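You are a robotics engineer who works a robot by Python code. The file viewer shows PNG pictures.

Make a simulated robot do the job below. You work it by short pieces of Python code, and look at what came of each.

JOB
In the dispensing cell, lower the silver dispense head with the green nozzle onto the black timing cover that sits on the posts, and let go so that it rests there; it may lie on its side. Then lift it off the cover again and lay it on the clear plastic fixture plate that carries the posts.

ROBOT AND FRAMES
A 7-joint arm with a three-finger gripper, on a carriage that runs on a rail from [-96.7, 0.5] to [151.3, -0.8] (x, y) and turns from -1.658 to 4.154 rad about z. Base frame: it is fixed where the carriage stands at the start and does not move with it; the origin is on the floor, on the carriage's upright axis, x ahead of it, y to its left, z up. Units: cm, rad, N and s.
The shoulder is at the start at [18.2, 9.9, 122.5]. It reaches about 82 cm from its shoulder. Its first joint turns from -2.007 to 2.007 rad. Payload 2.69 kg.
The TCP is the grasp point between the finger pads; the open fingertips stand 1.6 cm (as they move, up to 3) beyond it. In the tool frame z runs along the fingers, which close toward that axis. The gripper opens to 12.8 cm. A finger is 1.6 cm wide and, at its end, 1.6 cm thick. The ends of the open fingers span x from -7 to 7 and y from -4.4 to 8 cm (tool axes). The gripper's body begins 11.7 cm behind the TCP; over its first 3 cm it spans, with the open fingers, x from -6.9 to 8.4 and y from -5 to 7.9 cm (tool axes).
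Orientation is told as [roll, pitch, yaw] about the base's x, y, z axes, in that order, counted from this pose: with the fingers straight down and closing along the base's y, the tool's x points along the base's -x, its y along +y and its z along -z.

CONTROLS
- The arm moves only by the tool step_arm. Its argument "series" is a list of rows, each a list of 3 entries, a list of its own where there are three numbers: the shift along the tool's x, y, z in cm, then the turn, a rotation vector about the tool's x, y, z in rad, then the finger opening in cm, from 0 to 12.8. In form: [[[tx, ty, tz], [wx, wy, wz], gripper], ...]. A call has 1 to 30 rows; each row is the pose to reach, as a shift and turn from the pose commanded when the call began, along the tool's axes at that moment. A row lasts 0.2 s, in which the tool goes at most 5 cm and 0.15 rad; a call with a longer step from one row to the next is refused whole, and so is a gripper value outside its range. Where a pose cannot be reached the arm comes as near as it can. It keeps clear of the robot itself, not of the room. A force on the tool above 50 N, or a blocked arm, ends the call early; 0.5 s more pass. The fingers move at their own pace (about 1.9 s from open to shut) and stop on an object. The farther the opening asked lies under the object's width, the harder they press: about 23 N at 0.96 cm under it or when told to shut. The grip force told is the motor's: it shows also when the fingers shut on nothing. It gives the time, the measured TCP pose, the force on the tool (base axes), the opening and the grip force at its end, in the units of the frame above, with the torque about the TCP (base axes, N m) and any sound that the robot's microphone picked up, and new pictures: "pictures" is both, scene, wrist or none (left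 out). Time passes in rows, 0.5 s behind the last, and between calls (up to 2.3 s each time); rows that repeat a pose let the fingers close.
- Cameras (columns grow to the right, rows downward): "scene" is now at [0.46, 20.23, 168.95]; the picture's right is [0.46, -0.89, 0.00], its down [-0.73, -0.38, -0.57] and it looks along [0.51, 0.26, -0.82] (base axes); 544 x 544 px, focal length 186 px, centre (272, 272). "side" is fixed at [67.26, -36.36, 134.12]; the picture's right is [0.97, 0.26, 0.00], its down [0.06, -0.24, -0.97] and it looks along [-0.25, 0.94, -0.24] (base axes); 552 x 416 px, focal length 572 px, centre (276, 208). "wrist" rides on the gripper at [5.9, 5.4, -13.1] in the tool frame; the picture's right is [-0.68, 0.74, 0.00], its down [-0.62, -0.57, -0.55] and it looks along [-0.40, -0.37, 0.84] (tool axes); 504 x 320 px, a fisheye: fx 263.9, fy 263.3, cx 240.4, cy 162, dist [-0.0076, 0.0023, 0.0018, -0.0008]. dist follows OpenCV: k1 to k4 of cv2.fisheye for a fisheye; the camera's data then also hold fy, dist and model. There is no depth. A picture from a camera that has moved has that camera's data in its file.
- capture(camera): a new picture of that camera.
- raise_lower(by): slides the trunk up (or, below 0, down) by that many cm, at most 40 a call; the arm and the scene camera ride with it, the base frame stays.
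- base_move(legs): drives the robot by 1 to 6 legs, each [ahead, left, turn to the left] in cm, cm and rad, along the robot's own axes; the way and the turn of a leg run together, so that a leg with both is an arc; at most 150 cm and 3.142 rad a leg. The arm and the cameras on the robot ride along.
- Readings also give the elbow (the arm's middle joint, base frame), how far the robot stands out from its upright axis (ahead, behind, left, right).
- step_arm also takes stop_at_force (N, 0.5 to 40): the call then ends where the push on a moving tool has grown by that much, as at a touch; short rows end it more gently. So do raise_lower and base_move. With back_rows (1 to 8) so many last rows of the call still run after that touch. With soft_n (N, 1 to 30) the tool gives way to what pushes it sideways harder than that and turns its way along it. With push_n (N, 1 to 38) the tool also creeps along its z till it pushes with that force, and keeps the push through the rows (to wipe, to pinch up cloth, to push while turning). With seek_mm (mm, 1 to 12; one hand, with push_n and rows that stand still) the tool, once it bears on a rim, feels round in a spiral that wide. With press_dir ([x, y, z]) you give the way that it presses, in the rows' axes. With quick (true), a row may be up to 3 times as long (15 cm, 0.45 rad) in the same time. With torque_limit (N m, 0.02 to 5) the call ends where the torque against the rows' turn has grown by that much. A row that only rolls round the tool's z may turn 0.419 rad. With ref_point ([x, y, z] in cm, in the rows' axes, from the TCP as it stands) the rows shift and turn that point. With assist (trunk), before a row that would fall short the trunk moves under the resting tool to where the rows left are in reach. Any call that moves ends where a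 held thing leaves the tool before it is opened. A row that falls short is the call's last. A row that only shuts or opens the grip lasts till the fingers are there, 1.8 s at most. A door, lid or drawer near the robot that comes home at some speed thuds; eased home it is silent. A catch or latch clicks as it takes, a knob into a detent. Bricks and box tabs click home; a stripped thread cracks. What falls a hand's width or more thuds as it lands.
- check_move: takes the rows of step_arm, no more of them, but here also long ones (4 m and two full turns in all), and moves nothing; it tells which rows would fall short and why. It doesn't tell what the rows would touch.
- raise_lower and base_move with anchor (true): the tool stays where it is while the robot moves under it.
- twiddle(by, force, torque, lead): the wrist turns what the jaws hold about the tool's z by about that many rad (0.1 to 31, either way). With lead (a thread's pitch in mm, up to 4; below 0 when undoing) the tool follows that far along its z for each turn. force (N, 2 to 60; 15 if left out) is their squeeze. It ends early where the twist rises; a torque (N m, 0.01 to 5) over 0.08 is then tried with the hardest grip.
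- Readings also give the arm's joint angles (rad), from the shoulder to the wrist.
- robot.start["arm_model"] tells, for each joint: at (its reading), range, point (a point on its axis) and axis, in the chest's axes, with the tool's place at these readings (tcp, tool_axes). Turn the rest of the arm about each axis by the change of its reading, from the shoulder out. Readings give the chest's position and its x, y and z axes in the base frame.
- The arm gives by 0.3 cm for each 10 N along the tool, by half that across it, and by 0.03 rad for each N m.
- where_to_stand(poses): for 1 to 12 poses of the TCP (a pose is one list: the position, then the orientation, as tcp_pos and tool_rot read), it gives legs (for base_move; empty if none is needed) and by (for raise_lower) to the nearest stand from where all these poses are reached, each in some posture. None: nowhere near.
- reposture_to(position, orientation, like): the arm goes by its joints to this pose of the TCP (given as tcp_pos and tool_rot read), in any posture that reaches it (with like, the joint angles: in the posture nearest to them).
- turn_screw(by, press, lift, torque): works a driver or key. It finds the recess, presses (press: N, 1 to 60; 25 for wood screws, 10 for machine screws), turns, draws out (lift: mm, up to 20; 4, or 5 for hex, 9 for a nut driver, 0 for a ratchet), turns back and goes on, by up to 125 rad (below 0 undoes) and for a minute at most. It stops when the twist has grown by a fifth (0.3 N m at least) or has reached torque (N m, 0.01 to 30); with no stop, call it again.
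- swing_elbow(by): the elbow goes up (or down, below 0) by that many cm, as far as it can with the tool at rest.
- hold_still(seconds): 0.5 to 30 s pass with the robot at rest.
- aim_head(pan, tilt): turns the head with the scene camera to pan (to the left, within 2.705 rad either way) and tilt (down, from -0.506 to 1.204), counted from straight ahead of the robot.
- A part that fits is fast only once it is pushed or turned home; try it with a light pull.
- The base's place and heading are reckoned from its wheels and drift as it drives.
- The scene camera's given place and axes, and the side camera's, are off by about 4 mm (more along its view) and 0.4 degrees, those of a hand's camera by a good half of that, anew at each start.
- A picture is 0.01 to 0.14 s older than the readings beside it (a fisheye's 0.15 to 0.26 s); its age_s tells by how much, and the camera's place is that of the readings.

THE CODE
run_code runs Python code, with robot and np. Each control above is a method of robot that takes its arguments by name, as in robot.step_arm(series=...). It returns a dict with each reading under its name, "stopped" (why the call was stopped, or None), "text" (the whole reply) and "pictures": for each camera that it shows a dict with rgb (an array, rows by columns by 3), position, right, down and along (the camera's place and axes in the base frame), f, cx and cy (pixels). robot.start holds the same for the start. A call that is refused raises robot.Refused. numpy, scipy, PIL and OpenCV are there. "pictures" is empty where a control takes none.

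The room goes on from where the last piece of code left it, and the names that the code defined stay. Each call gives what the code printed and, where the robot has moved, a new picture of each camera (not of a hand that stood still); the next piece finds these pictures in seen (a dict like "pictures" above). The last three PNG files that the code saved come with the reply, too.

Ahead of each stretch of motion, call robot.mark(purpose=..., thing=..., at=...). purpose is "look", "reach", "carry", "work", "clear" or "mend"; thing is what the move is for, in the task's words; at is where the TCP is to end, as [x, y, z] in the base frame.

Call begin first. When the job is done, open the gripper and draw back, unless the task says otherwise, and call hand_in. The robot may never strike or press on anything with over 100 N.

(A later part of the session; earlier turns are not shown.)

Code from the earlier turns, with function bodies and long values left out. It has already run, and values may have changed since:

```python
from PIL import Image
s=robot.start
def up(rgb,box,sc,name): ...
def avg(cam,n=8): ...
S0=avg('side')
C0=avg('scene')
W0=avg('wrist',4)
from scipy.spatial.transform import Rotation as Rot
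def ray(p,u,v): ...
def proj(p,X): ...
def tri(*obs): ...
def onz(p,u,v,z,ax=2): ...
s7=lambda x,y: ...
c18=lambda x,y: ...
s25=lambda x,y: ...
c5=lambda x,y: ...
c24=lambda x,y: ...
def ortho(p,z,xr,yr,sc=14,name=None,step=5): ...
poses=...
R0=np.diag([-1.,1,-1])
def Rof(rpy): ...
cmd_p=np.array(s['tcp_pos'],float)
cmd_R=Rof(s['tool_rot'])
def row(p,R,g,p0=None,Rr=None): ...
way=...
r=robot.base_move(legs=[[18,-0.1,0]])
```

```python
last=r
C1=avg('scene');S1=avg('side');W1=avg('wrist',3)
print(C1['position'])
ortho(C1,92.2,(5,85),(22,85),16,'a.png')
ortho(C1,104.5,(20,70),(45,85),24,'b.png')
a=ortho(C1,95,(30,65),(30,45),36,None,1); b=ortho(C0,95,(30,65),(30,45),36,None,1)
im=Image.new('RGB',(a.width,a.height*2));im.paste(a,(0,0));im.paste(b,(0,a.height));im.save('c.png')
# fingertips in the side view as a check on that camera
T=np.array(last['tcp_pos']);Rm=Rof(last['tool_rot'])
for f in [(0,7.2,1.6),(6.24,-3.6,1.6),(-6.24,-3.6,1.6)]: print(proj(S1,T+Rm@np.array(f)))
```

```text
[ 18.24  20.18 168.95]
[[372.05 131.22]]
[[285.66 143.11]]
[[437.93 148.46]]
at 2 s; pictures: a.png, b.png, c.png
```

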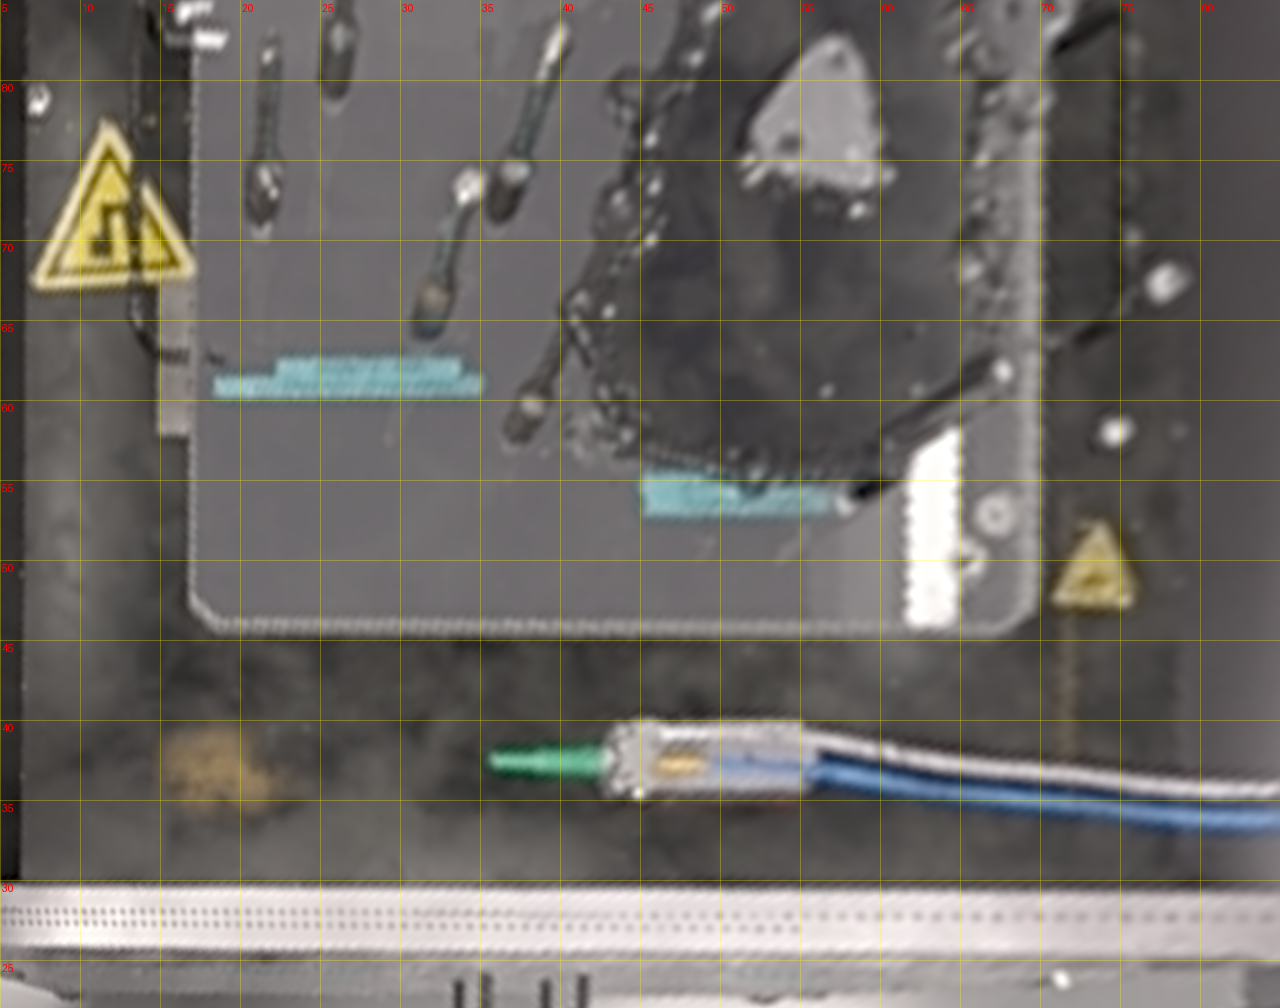

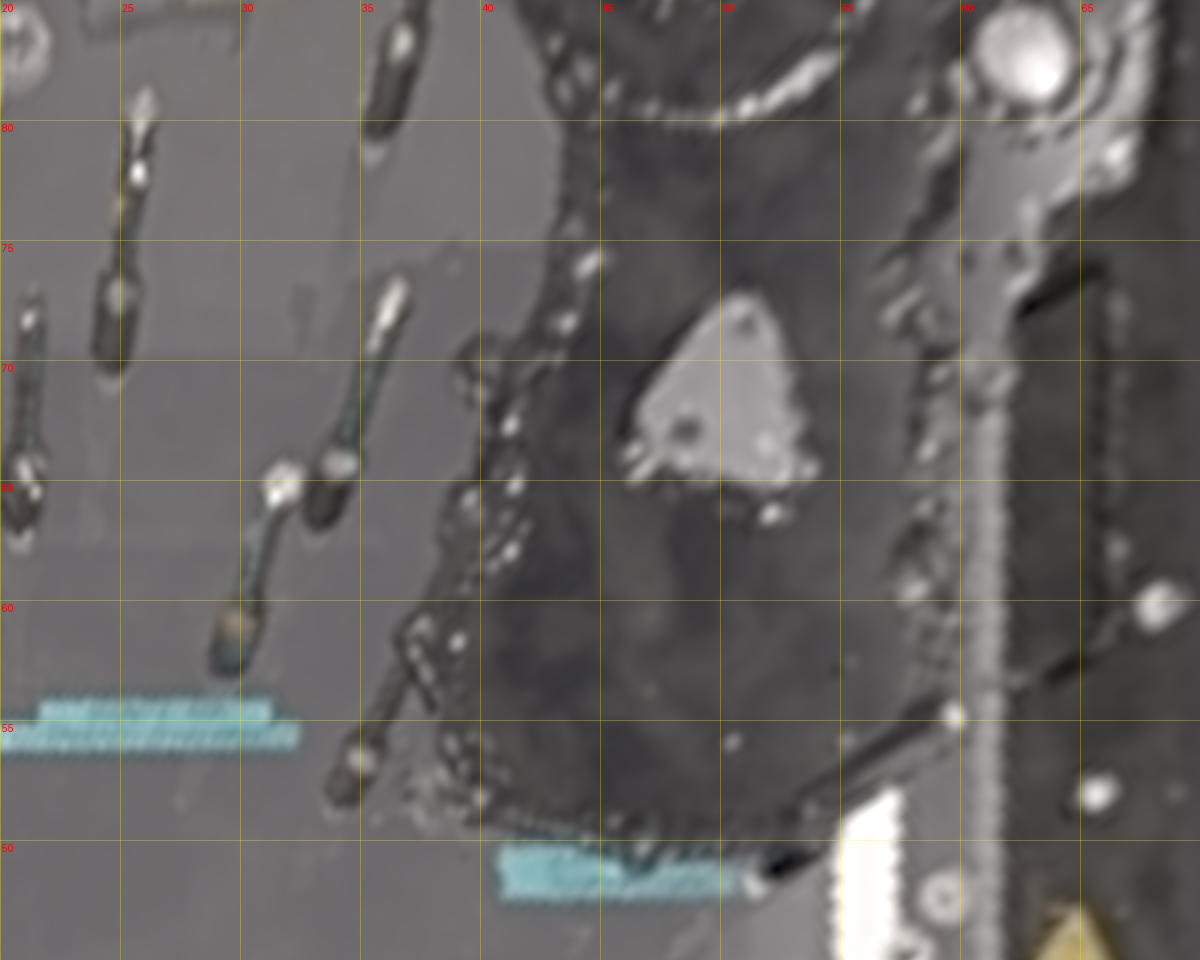

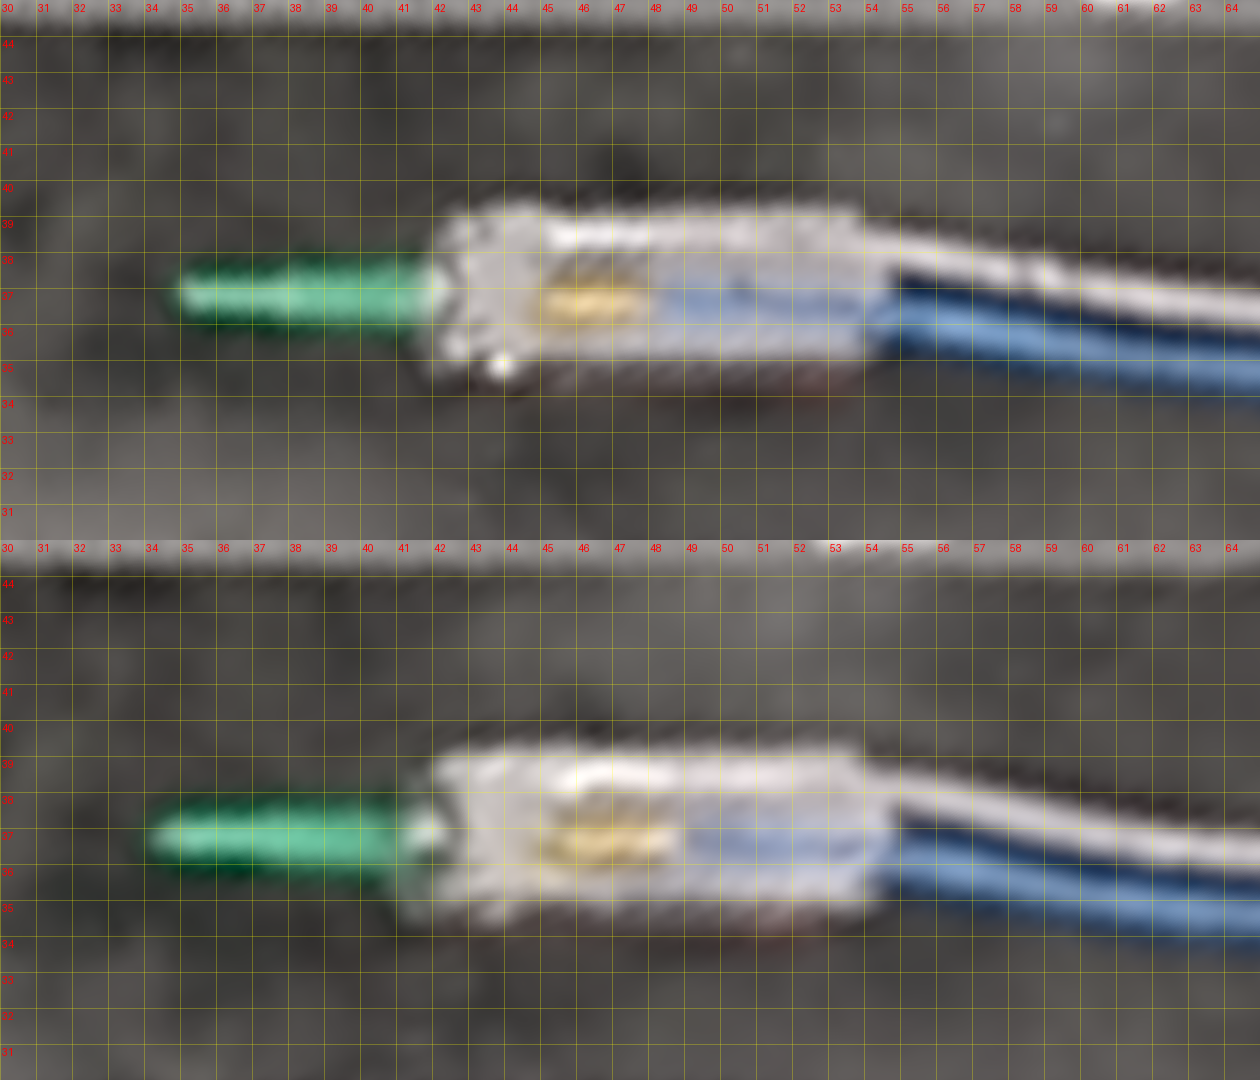

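```python
from scipy.special import comb
from scipy.spatial.transform import Slerp
cmd_p=np.array(last['tcp_pos'],float); cmd_R=Rof(last['tool_rot']); cmd_g=12.8
def bez(P,n=400):
    P=np.array(P,float);k=len(P)-1;t=np.linspace(0,1,n)[:,None]
    return sum(comb(k,i)*t**i*(1-t)**(k-i)*P[i] for i in range(k+1))
def sm(t): t=np.clip(t,0,1); return t*t*(3-2*t)
def plan(pts,R1,g1,n,rw=(0,1),gw=(0,1),curve=None):
    c=bez([cmd_p]+list(pts)) if curve is None else curve
    L=np.r_[0,np.cumsum(np.linalg.norm(np.diff(c,axis=0),axis=1))]
    sl=Slerp([0,1],Rot.from_matrix([cmd_R,R1]));out=[]
    for i in range(1,n+1):
        u=sm(i/n); p=np.array([np.interp(u*L[-1],L,c[:,k]) for k in range(3)])
        a=float(np.clip((u-rw[0])/(rw[1]-rw[0]),0,1)); b=float(np.clip((u-gw[0])/(gw[1]-gw[0]),0,1))
        out.append((p,sl(a).as_matrix(),cmd_g+(g1-cmd_g)*b))
    return out
def run(pl,**kw):
    global cmd_p,cmd_R,cmd_g,last
    r=robot.step_arm(series=[row(*q) for q in pl],**kw); last=r
    if r['stopped']: cmd_p=np.array(r['tcp_pos'],float);cmd_R=Rof(r['tool_rot']);cmd_g=pl[-1][2]
    else: cmd_p,cmd_R,cmd_g=np.array(pl[-1][0],float),pl[-1][1],pl[-1][2]
    print(r['text'],'\nstopped:',r['stopped'],'cmd',cmd_p); return r
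pl=plan([[52,31,124],[48.9,36.3,117],[48.9,36.3,102.5]],Rof([0,0,0]),9.5,17)
print(robot.check_move(series=[row(*q) for q in pl])['text'])
robot.mark(purpose="reach",thing="silver dispense head with the green nozzle",at=[48.9,36.3,94.2])
run(pl);
```

```text
every row is in reach
t: 6.0
tcp_pos: [49.07, 36.4, 102.55]
tool_rot: [-0.001, -0.003, -0.004]
force: [0.2, 1.0, 0.6]
torque: [0.01, 0.01, 0.01]
opening: 9.49
finger_force: 0.1
joint angles: [-1.319, 0.539, 0.44, 2.189, -0.161, 0.595, 0.644]
elbow: [38.55, 26.05, 149.13]
joints allow a turn about the tool's z of: [2.443, -4.014]
trunk travel left (down, up): [-86.2, 12.8]
robot x, y, heading: [18.02, -0.35, 0.005]
stands out: [154.5, 135.8, 44.1, 21.9]
chest position: [17.94, -0.01, 124.52]
chest axes: [[1.0, 0.0047, 0.0], [-0.0047, 1.0, 0.0], [0.0, 0.0, 1.0]]
head pan, tilt: [0.48, 0.96] 
stopped: None cmd [ 48.9  36.3 102.5]
at 6 s; pictures: scene, wrist, side
```

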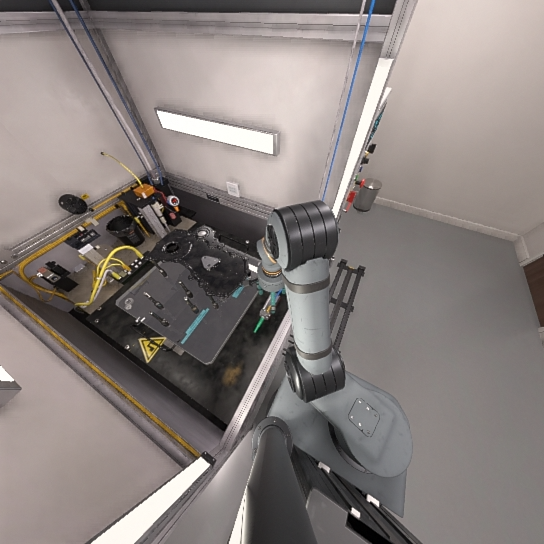

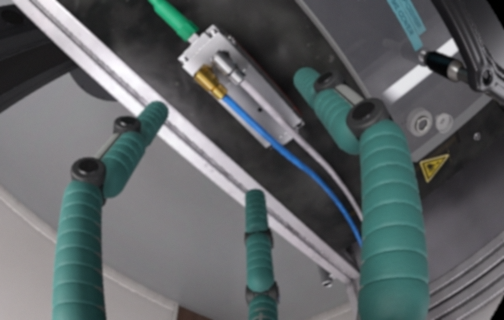

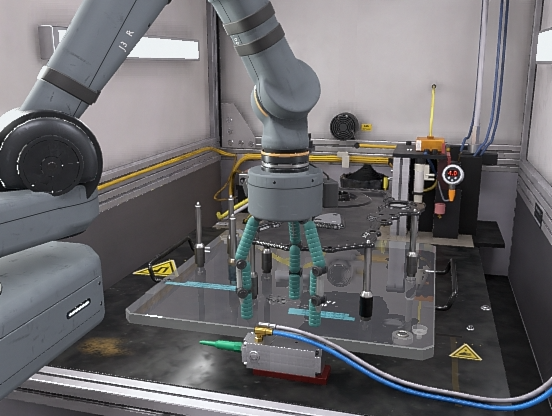

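```python
W2=avg('wrist',5);S2=avg('side',5)
print(W2['position'])
ortho(W2,95.1,(36,62),(29,45),48,'a.png',1)
up(W2['rgb'],(100,0,400,240),4.5,'b.png')
up(S2['rgb'],(190,240,370,400),7,'c.png')
```

```text
[ 43.16  41.71 115.41]
at 6 s; pictures: a.png, b.png, c.png
```

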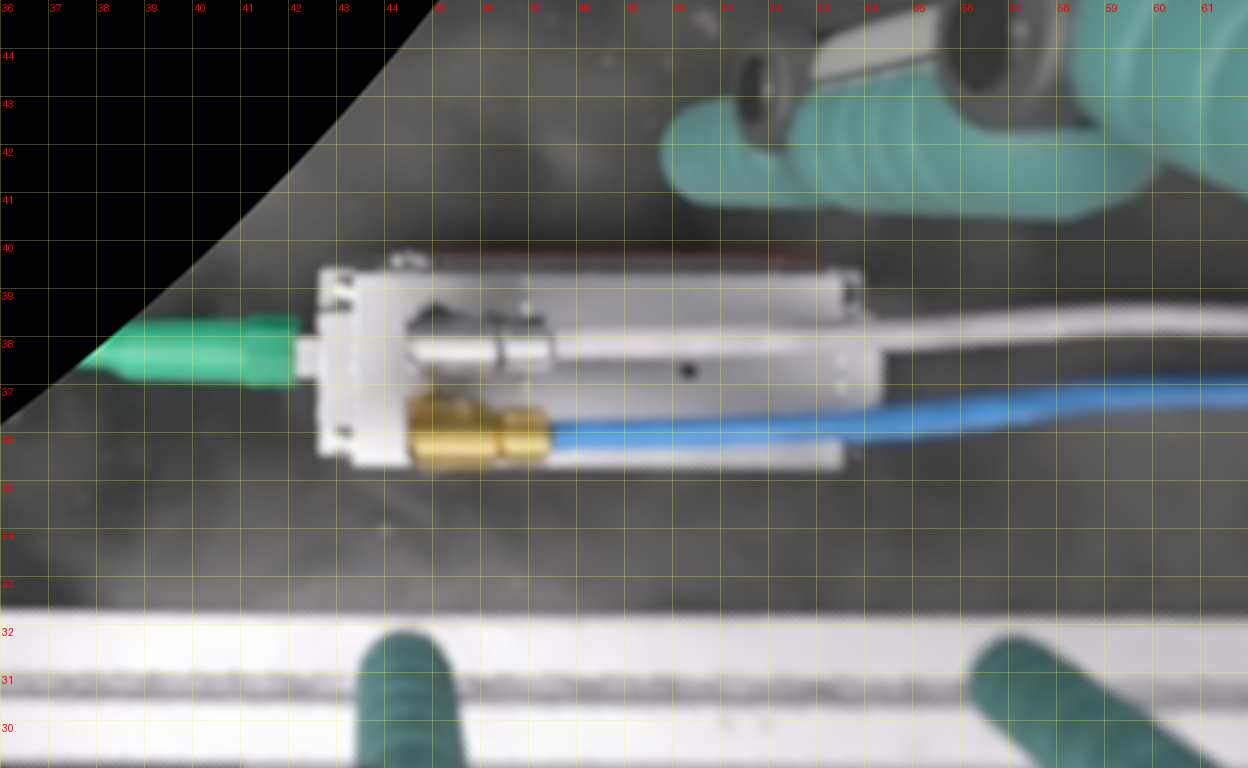

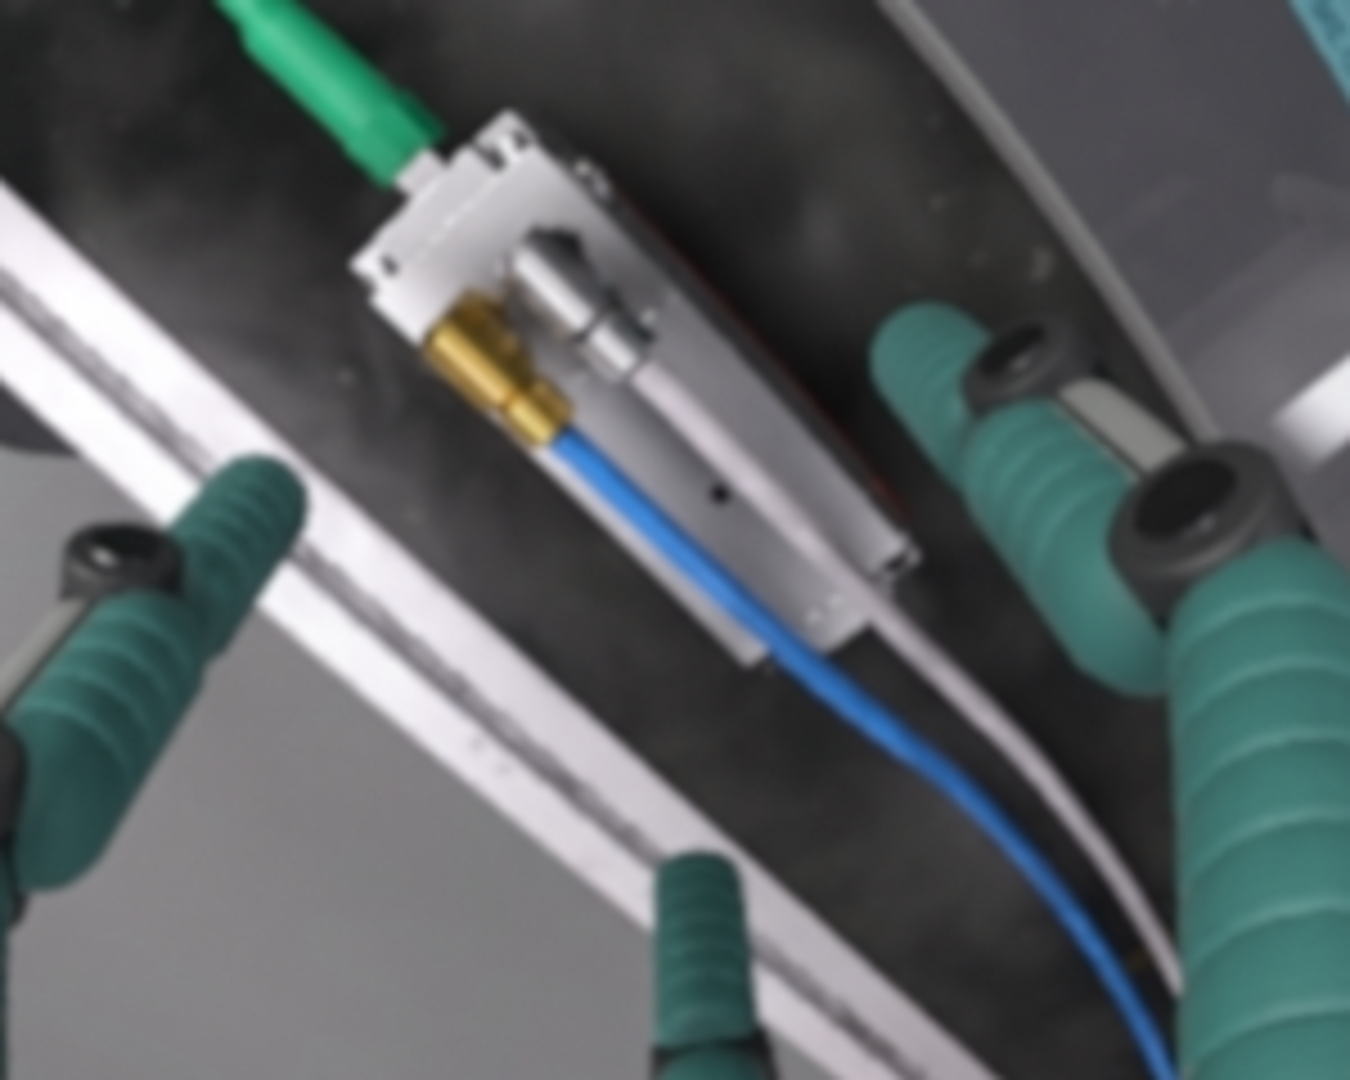

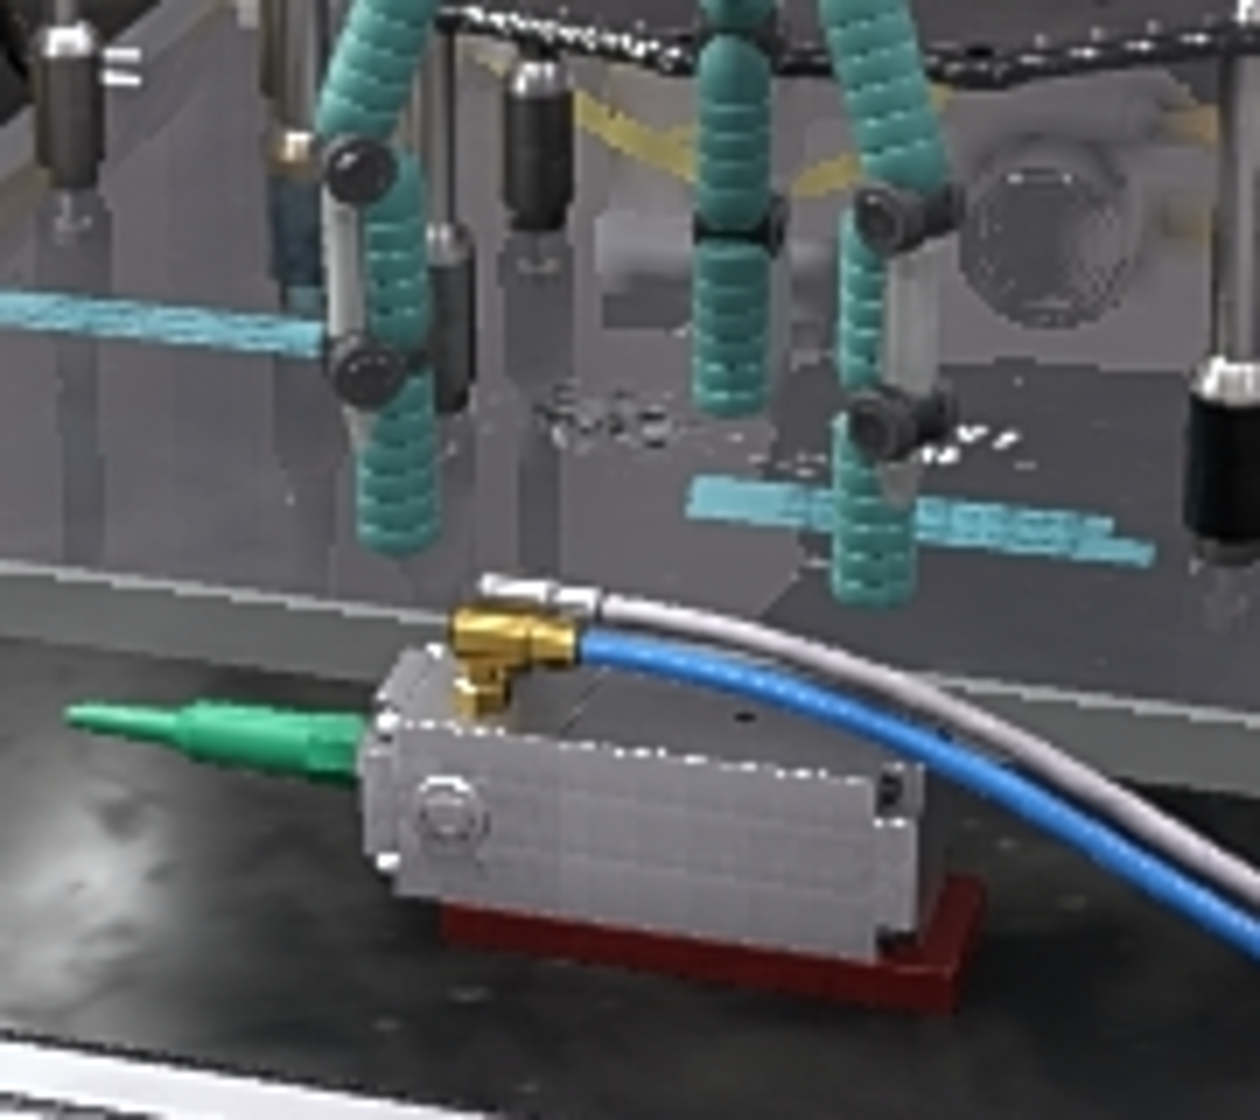

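```python
print(onz(S2,190+398/7,240+550/7,33.6,1),onz(S2,190+872/7,240+603/7,33.6,1))
pl=plan([[48.85,36.28,94.2]],Rof([0,0,0.003]),8.8,7)
pl+= [(pl[-1][0],pl[-1][1],3.0)]
run(pl);
```

```text
[44.17 33.6  99.68] [53.79 33.6  99.74]
t: 9.1
tcp_pos: [49.03, 36.25, 94.28]
tool_rot: [0.003, 0.001, 0.002]
force: [1.4, -1.4, 0.2]
torque: [-0.03, -0.21, -0.05]
opening: 5.81
finger_force: 22.5
joint angles: [-1.405, 0.667, 0.714, 2.175, -0.058, 0.29, 0.653]
elbow: [42.66, 29.94, 144.36]
joints allow a turn about the tool's z of: [2.443, -4.014]
trunk travel left (down, up): [-86.2, 12.8]
robot x, y, heading: [18.03, -0.35, 0.005]
stands out: [154.5, 135.8, 44.0, 21.8]
chest position: [18.01, -0.15, 124.58]
chest axes: [[1.0, 0.0047, -0.0002], [-0.0047, 1.0, 0.0], [0.0002, 0.0, 1.0]]
head pan, tilt: [0.48, 0.96] 
stopped: None cmd [48.85 36.28 94.2 ]
at 9 s; pictures: scene, wrist, side
```

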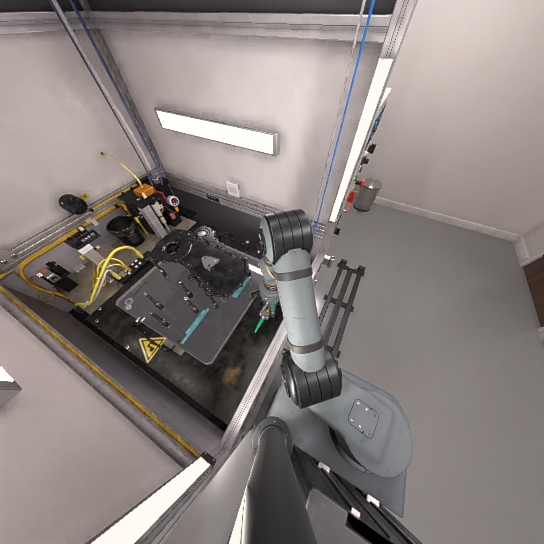

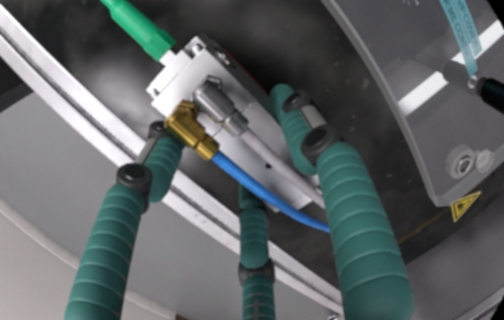

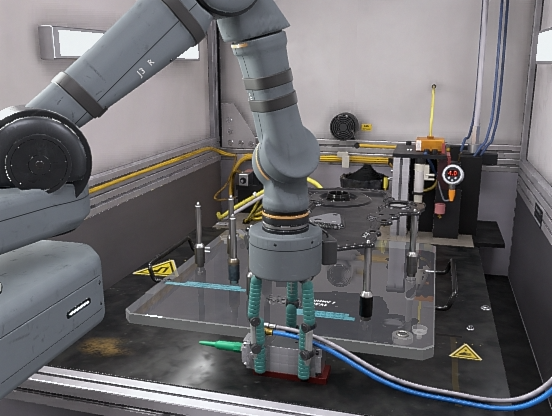

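```python
W3=seen['wrist'];S3=seen['side'];grasp_tcp=np.array(last['tcp_pos'])
robot.mark(purpose="carry",thing="dispense head onto the black timing cover",at=[49.3,56.2,108.6])
pl=plan([[48.85,36.28,104],[48.85,36.5,110],[49,41,112.5]],Rof([0,0,0.003]),3.0,11)
run(pl);
```

```text
t: 11.7
tcp_pos: [49.21, 41.15, 112.67]
tool_rot: [0.001, 0.003, 0.003]
force: [1.1, -0.3, -6.5]
torque: [-0.02, -0.03, -0.02]
opening: 5.81
finger_force: 23.0
joint angles: [-1.321, 0.447, 0.319, 1.845, -0.311, 1.148, 0.562]
elbow: [35.94, 24.81, 150.7]
joints allow a turn about the tool's z of: [2.618, -3.84]
trunk travel left (down, up): [-86.2, 12.8]
robot x, y, heading: [18.02, -0.35, 0.005]
stands out: [154.5, 135.8, 48.9, 21.9]
chest position: [18.02, -0.11, 124.58]
chest axes: [[1.0, 0.0047, -0.0003], [-0.0047, 1.0, -0.0003], [0.0003, 0.0003, 1.0]]
head pan, tilt: [0.48, 0.96] 
stopped: None cmd [ 49.   41.  112.5]
at 12 s; pictures: scene, wrist, side
```

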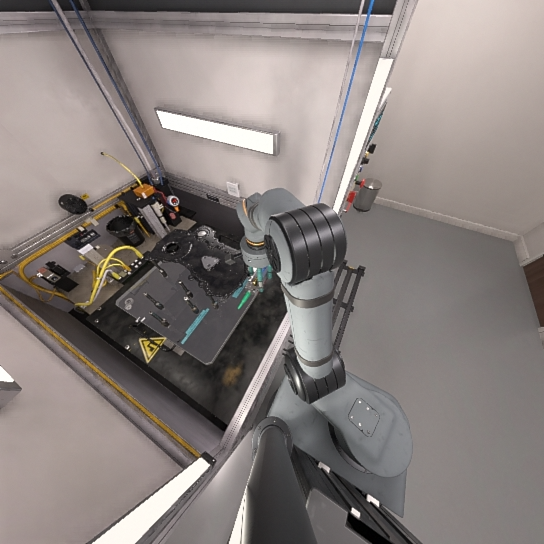

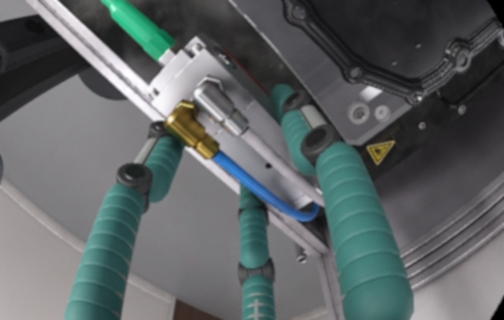

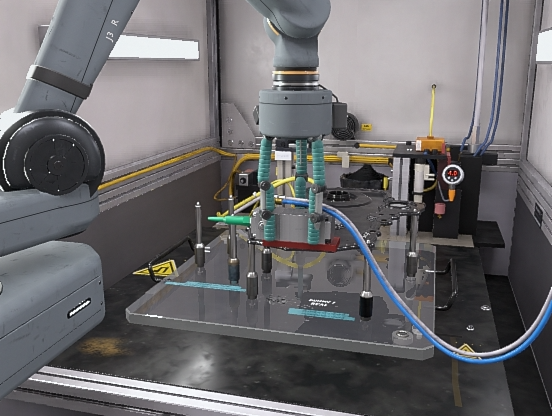

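```python
W4=avg('wrist',6);S4=avg('side',5)
print(W4['position'])
ortho(W4,104.3,(36,68),(42,68),40,'a.png',2)
g=lambda a:255*(a/255)**0.65
up(g(W4['rgb']),(260,0,504,150),5.5,'b.png')
up(g(S4['rgb']),(190,170,440,340),5.5,'c.png')
```

```text
[ 43.27  46.56 125.62]
at 12 s; pictures: a.png, b.png, c.png
```

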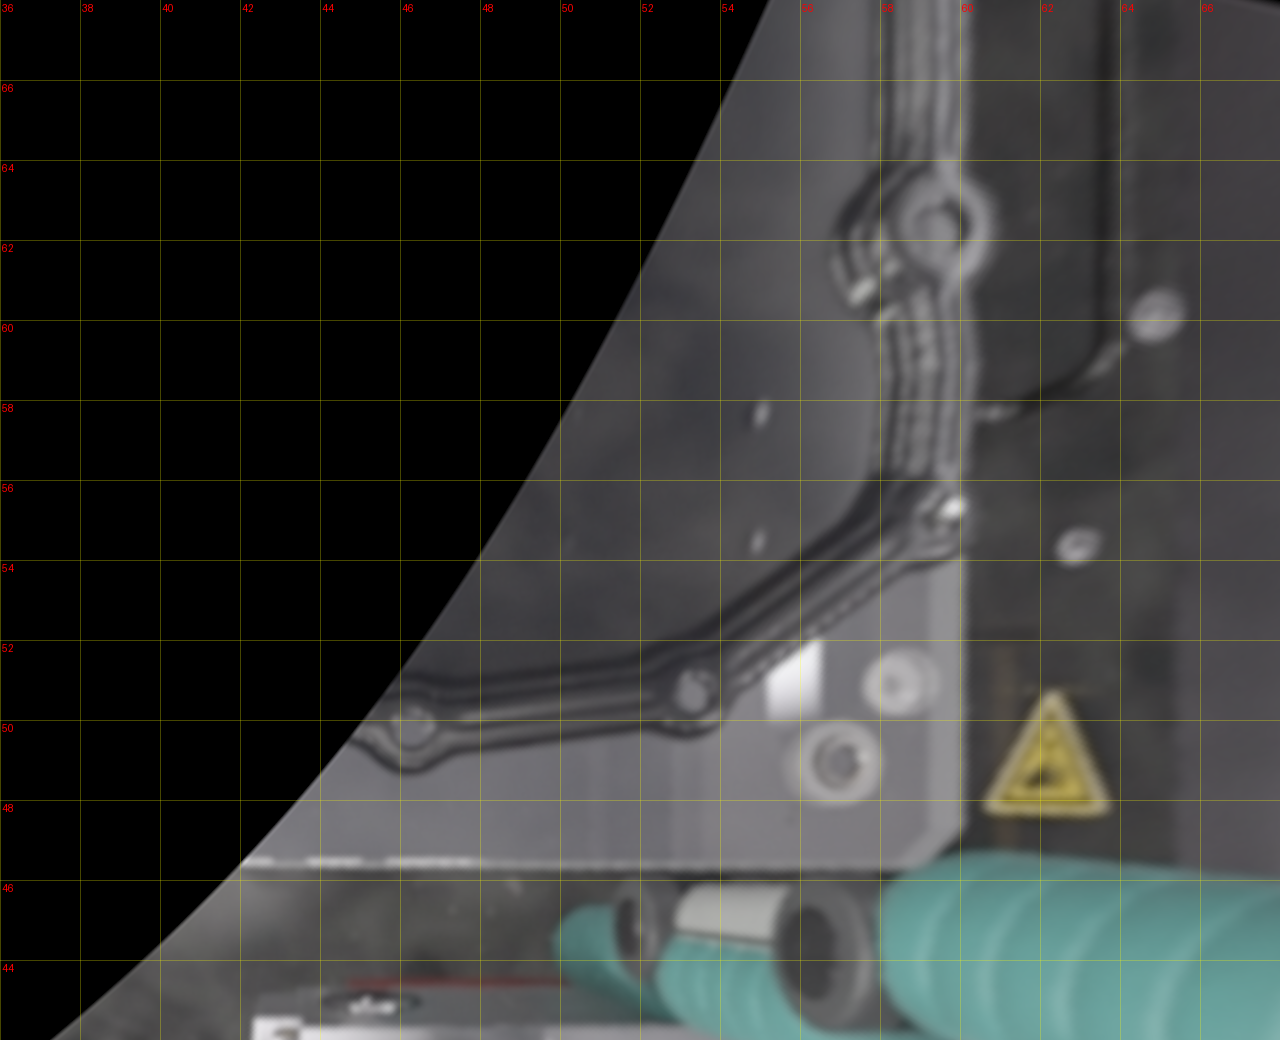

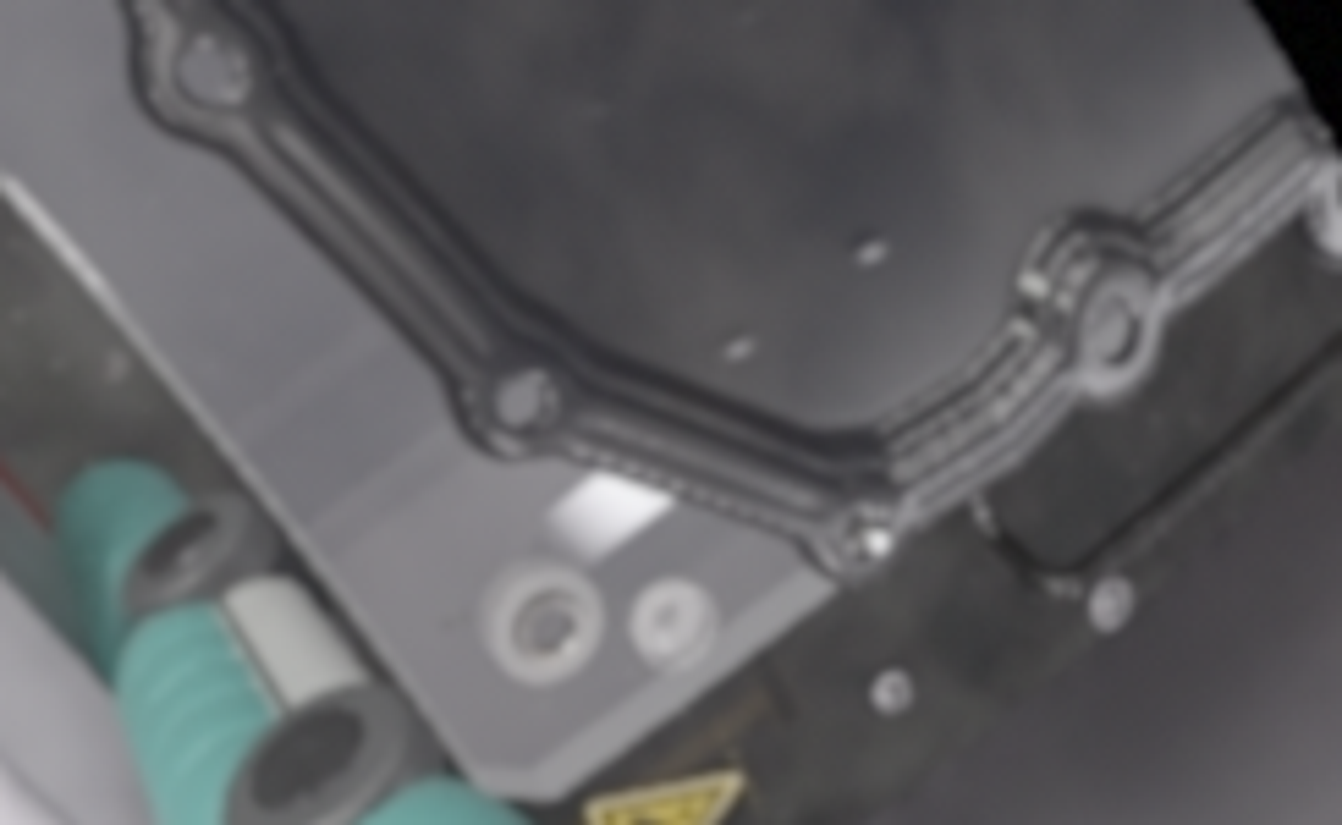

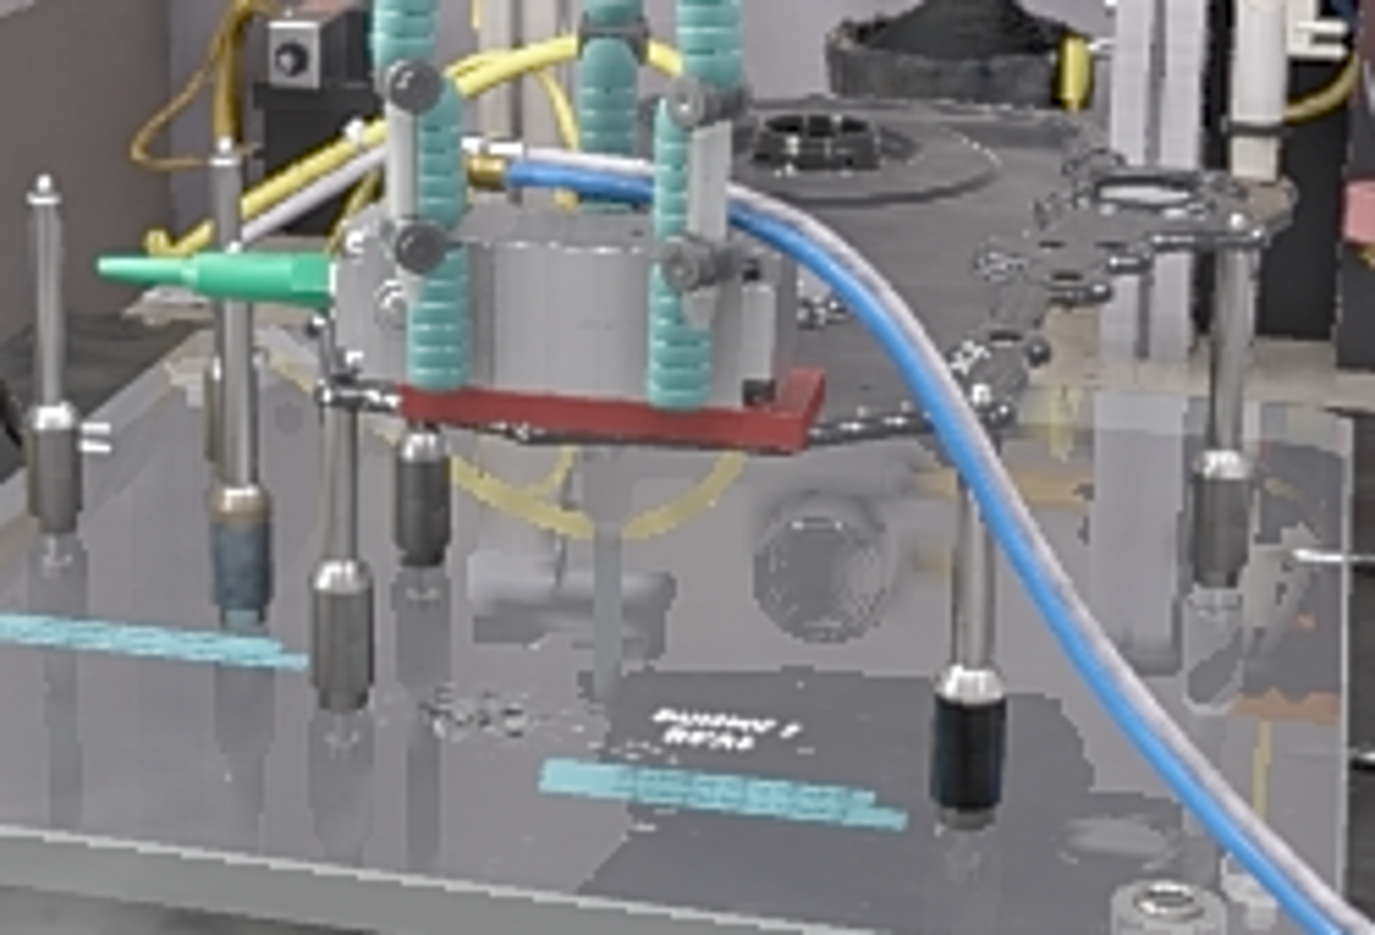

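```python
w55=lambda x,y:(W4,260+x/5.5,y/5.5); s55=lambda x,y:(S0,180+x/5.5,170+y/5.5)
print(tri(w55(213,68),s55(595,416)),tri(w55(527,402),s55(825,427)),tri(w55(1115,322),s55(1057,337)),tri(w55(880,541),s55(1036,388)))
u=proj(C0,[55.1,57.2,104.5])[0]; fl=tri(w55(872,252),(C0,*u));print(fl)
assert 103.5<fl[0][2]<105
Rc=Rof([0,0,-0.4])
pl=plan([[48.6,48,115.5],[47.2,57.4,116],[47.2,57.4,109.8]],Rc,3.0,12,rw=(0,0.8))
print(robot.check_move(series=[row(*q) for q in pl])['text'])
robot.mark(purpose="carry",thing="dispense head onto the black timing cover",at=[47.4,57.5,108.6])
run(pl);
```

```text
(array([ 46.09,  49.66, 105.5 ]), array([0.01, 0.01])) (array([ 52.83,  50.48, 105.48]), array([0.01, 0.01])) (array([ 58.44,  61.45, 105.52]), array([0., 0.])) (array([ 58.53,  54.65, 105.91]), array([0.05, 0.05]))
(array([ 54.48,  56.96, 105.26]), array([0.18, 0.18]))
Traceback (most recent call last):
  File "code14", line 5, in <module>
    assert 103.5<fl[0][2]<105
           ^^^^^^^^^^^^^^^^^^
AssertionError
at 12 s; pictures: none, as the robot has not moved
```

```python
Rc=Rof([0,0,-0.4])
pl=plan([[48.6,48,116.5],[46.8,56.9,117],[46.8,56.9,110.4]],Rc,3.0,12,rw=(0,0.8))
t=robot.check_move(series=[row(*q) for q in pl])['text'];print(t);assert 'every row' in t
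robot.mark(purpose="carry",thing="dispense head onto the black timing cover",at=[47.0,57.1,109.4])
run(pl);
```

```text
every row is in reach
t: 15.3
tcp_pos: [47.06, 57.02, 110.35]
tool_rot: [0.0, 0.001, -0.4]
force: [-0.2, 0.3, -5.9]
torque: [-0.05, 0.02, -0.01]
opening: 5.81
finger_force: 22.7
joint angles: [-1.365, 0.248, 0.785, 1.101, -0.431, 1.489, 1.089]
elbow: [37.25, 36.01, 142.73]
joints allow a turn about the tool's z of: [2.094, -4.189]
trunk travel left (down, up): [-86.2, 12.8]
robot x, y, heading: [18.02, -0.35, 0.005]
stands out: [154.5, 135.8, 66.6, 21.8]
chest position: [17.92, -0.03, 124.53]
chest axes: [[1.0, 0.0047, -0.0004], [-0.0047, 1.0, -0.0005], [0.0004, 0.0005, 1.0]]
head pan, tilt: [0.48, 0.96] 
stopped: None cmd [ 46.8  56.9 110.4]
at 15 s; pictures: scene, wrist, side
```

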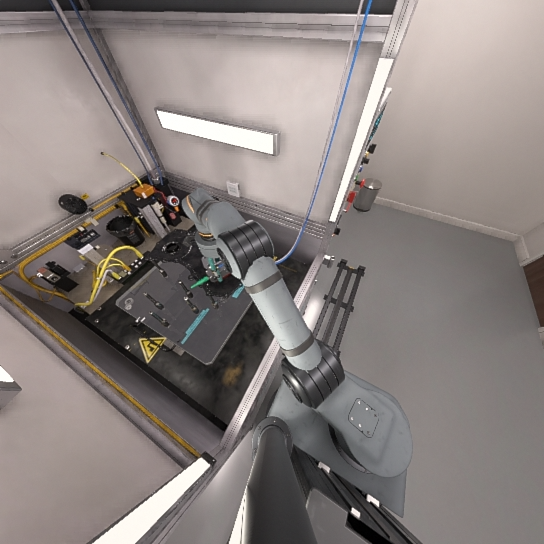

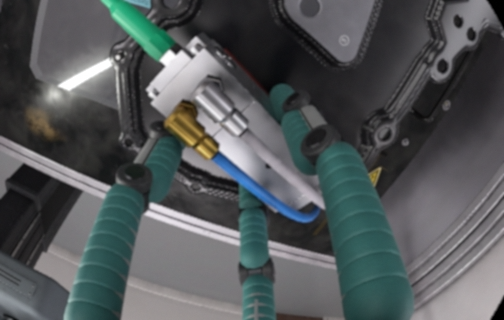

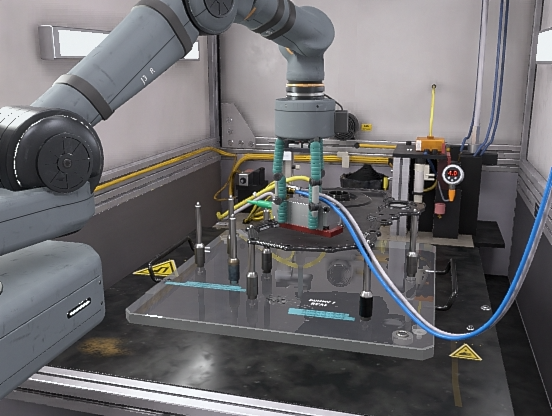

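```python
pl=[(cmd_p-[0,0,0.16*i],cmd_R,3.0) for i in range(1,14)]
run(pl,stop_at_force=3.5);
S5=avg('side',4);W5=avg('wrist',4)
up(g(S5['rgb']),(220,160,420,290),6.5,'c.png')
ortho(W5,105.2,(32,64),(44,70),36,'a.png',2)
```

```text
t: 18.0
tcp_pos: [47.02, 56.91, 109.09]
tool_rot: [0.003, 0.0, -0.401]
force: [0.3, -0.3, -6.1]
torque: [0.03, 0.03, -0.04]
opening: 5.81
finger_force: 22.6
joint angles: [-1.375, 0.26, 0.796, 1.138, -0.407, 1.428, 1.11]
elbow: [36.8, 35.93, 142.27]
joints allow a turn about the tool's z of: [2.094, -4.189]
trunk travel left (down, up): [-86.3, 12.7]
robot x, y, heading: [18.02, -0.35, 0.005]
stands out: [154.5, 135.8, 66.6, 21.9]
chest position: [17.91, -0.04, 124.53]
chest axes: [[1.0, 0.0047, -0.0003], [-0.0047, 1.0, -0.0004], [0.0003, 0.0004, 1.0]]
head pan, tilt: [0.48, 0.96]
stopped in row 11: the force on the tool changed by as much as was asked; the commanded pose now lies on the row's line, as far along as the tool got 
stopped: stopped in row 11: the force on the tool changed by as much as was asked; the commanded pose now lies on the row's line, as far along as the tool got cmd [ 47.02  56.91 109.09]
at 18 s; pictures: scene, wrist, side, c.png, a.png
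```

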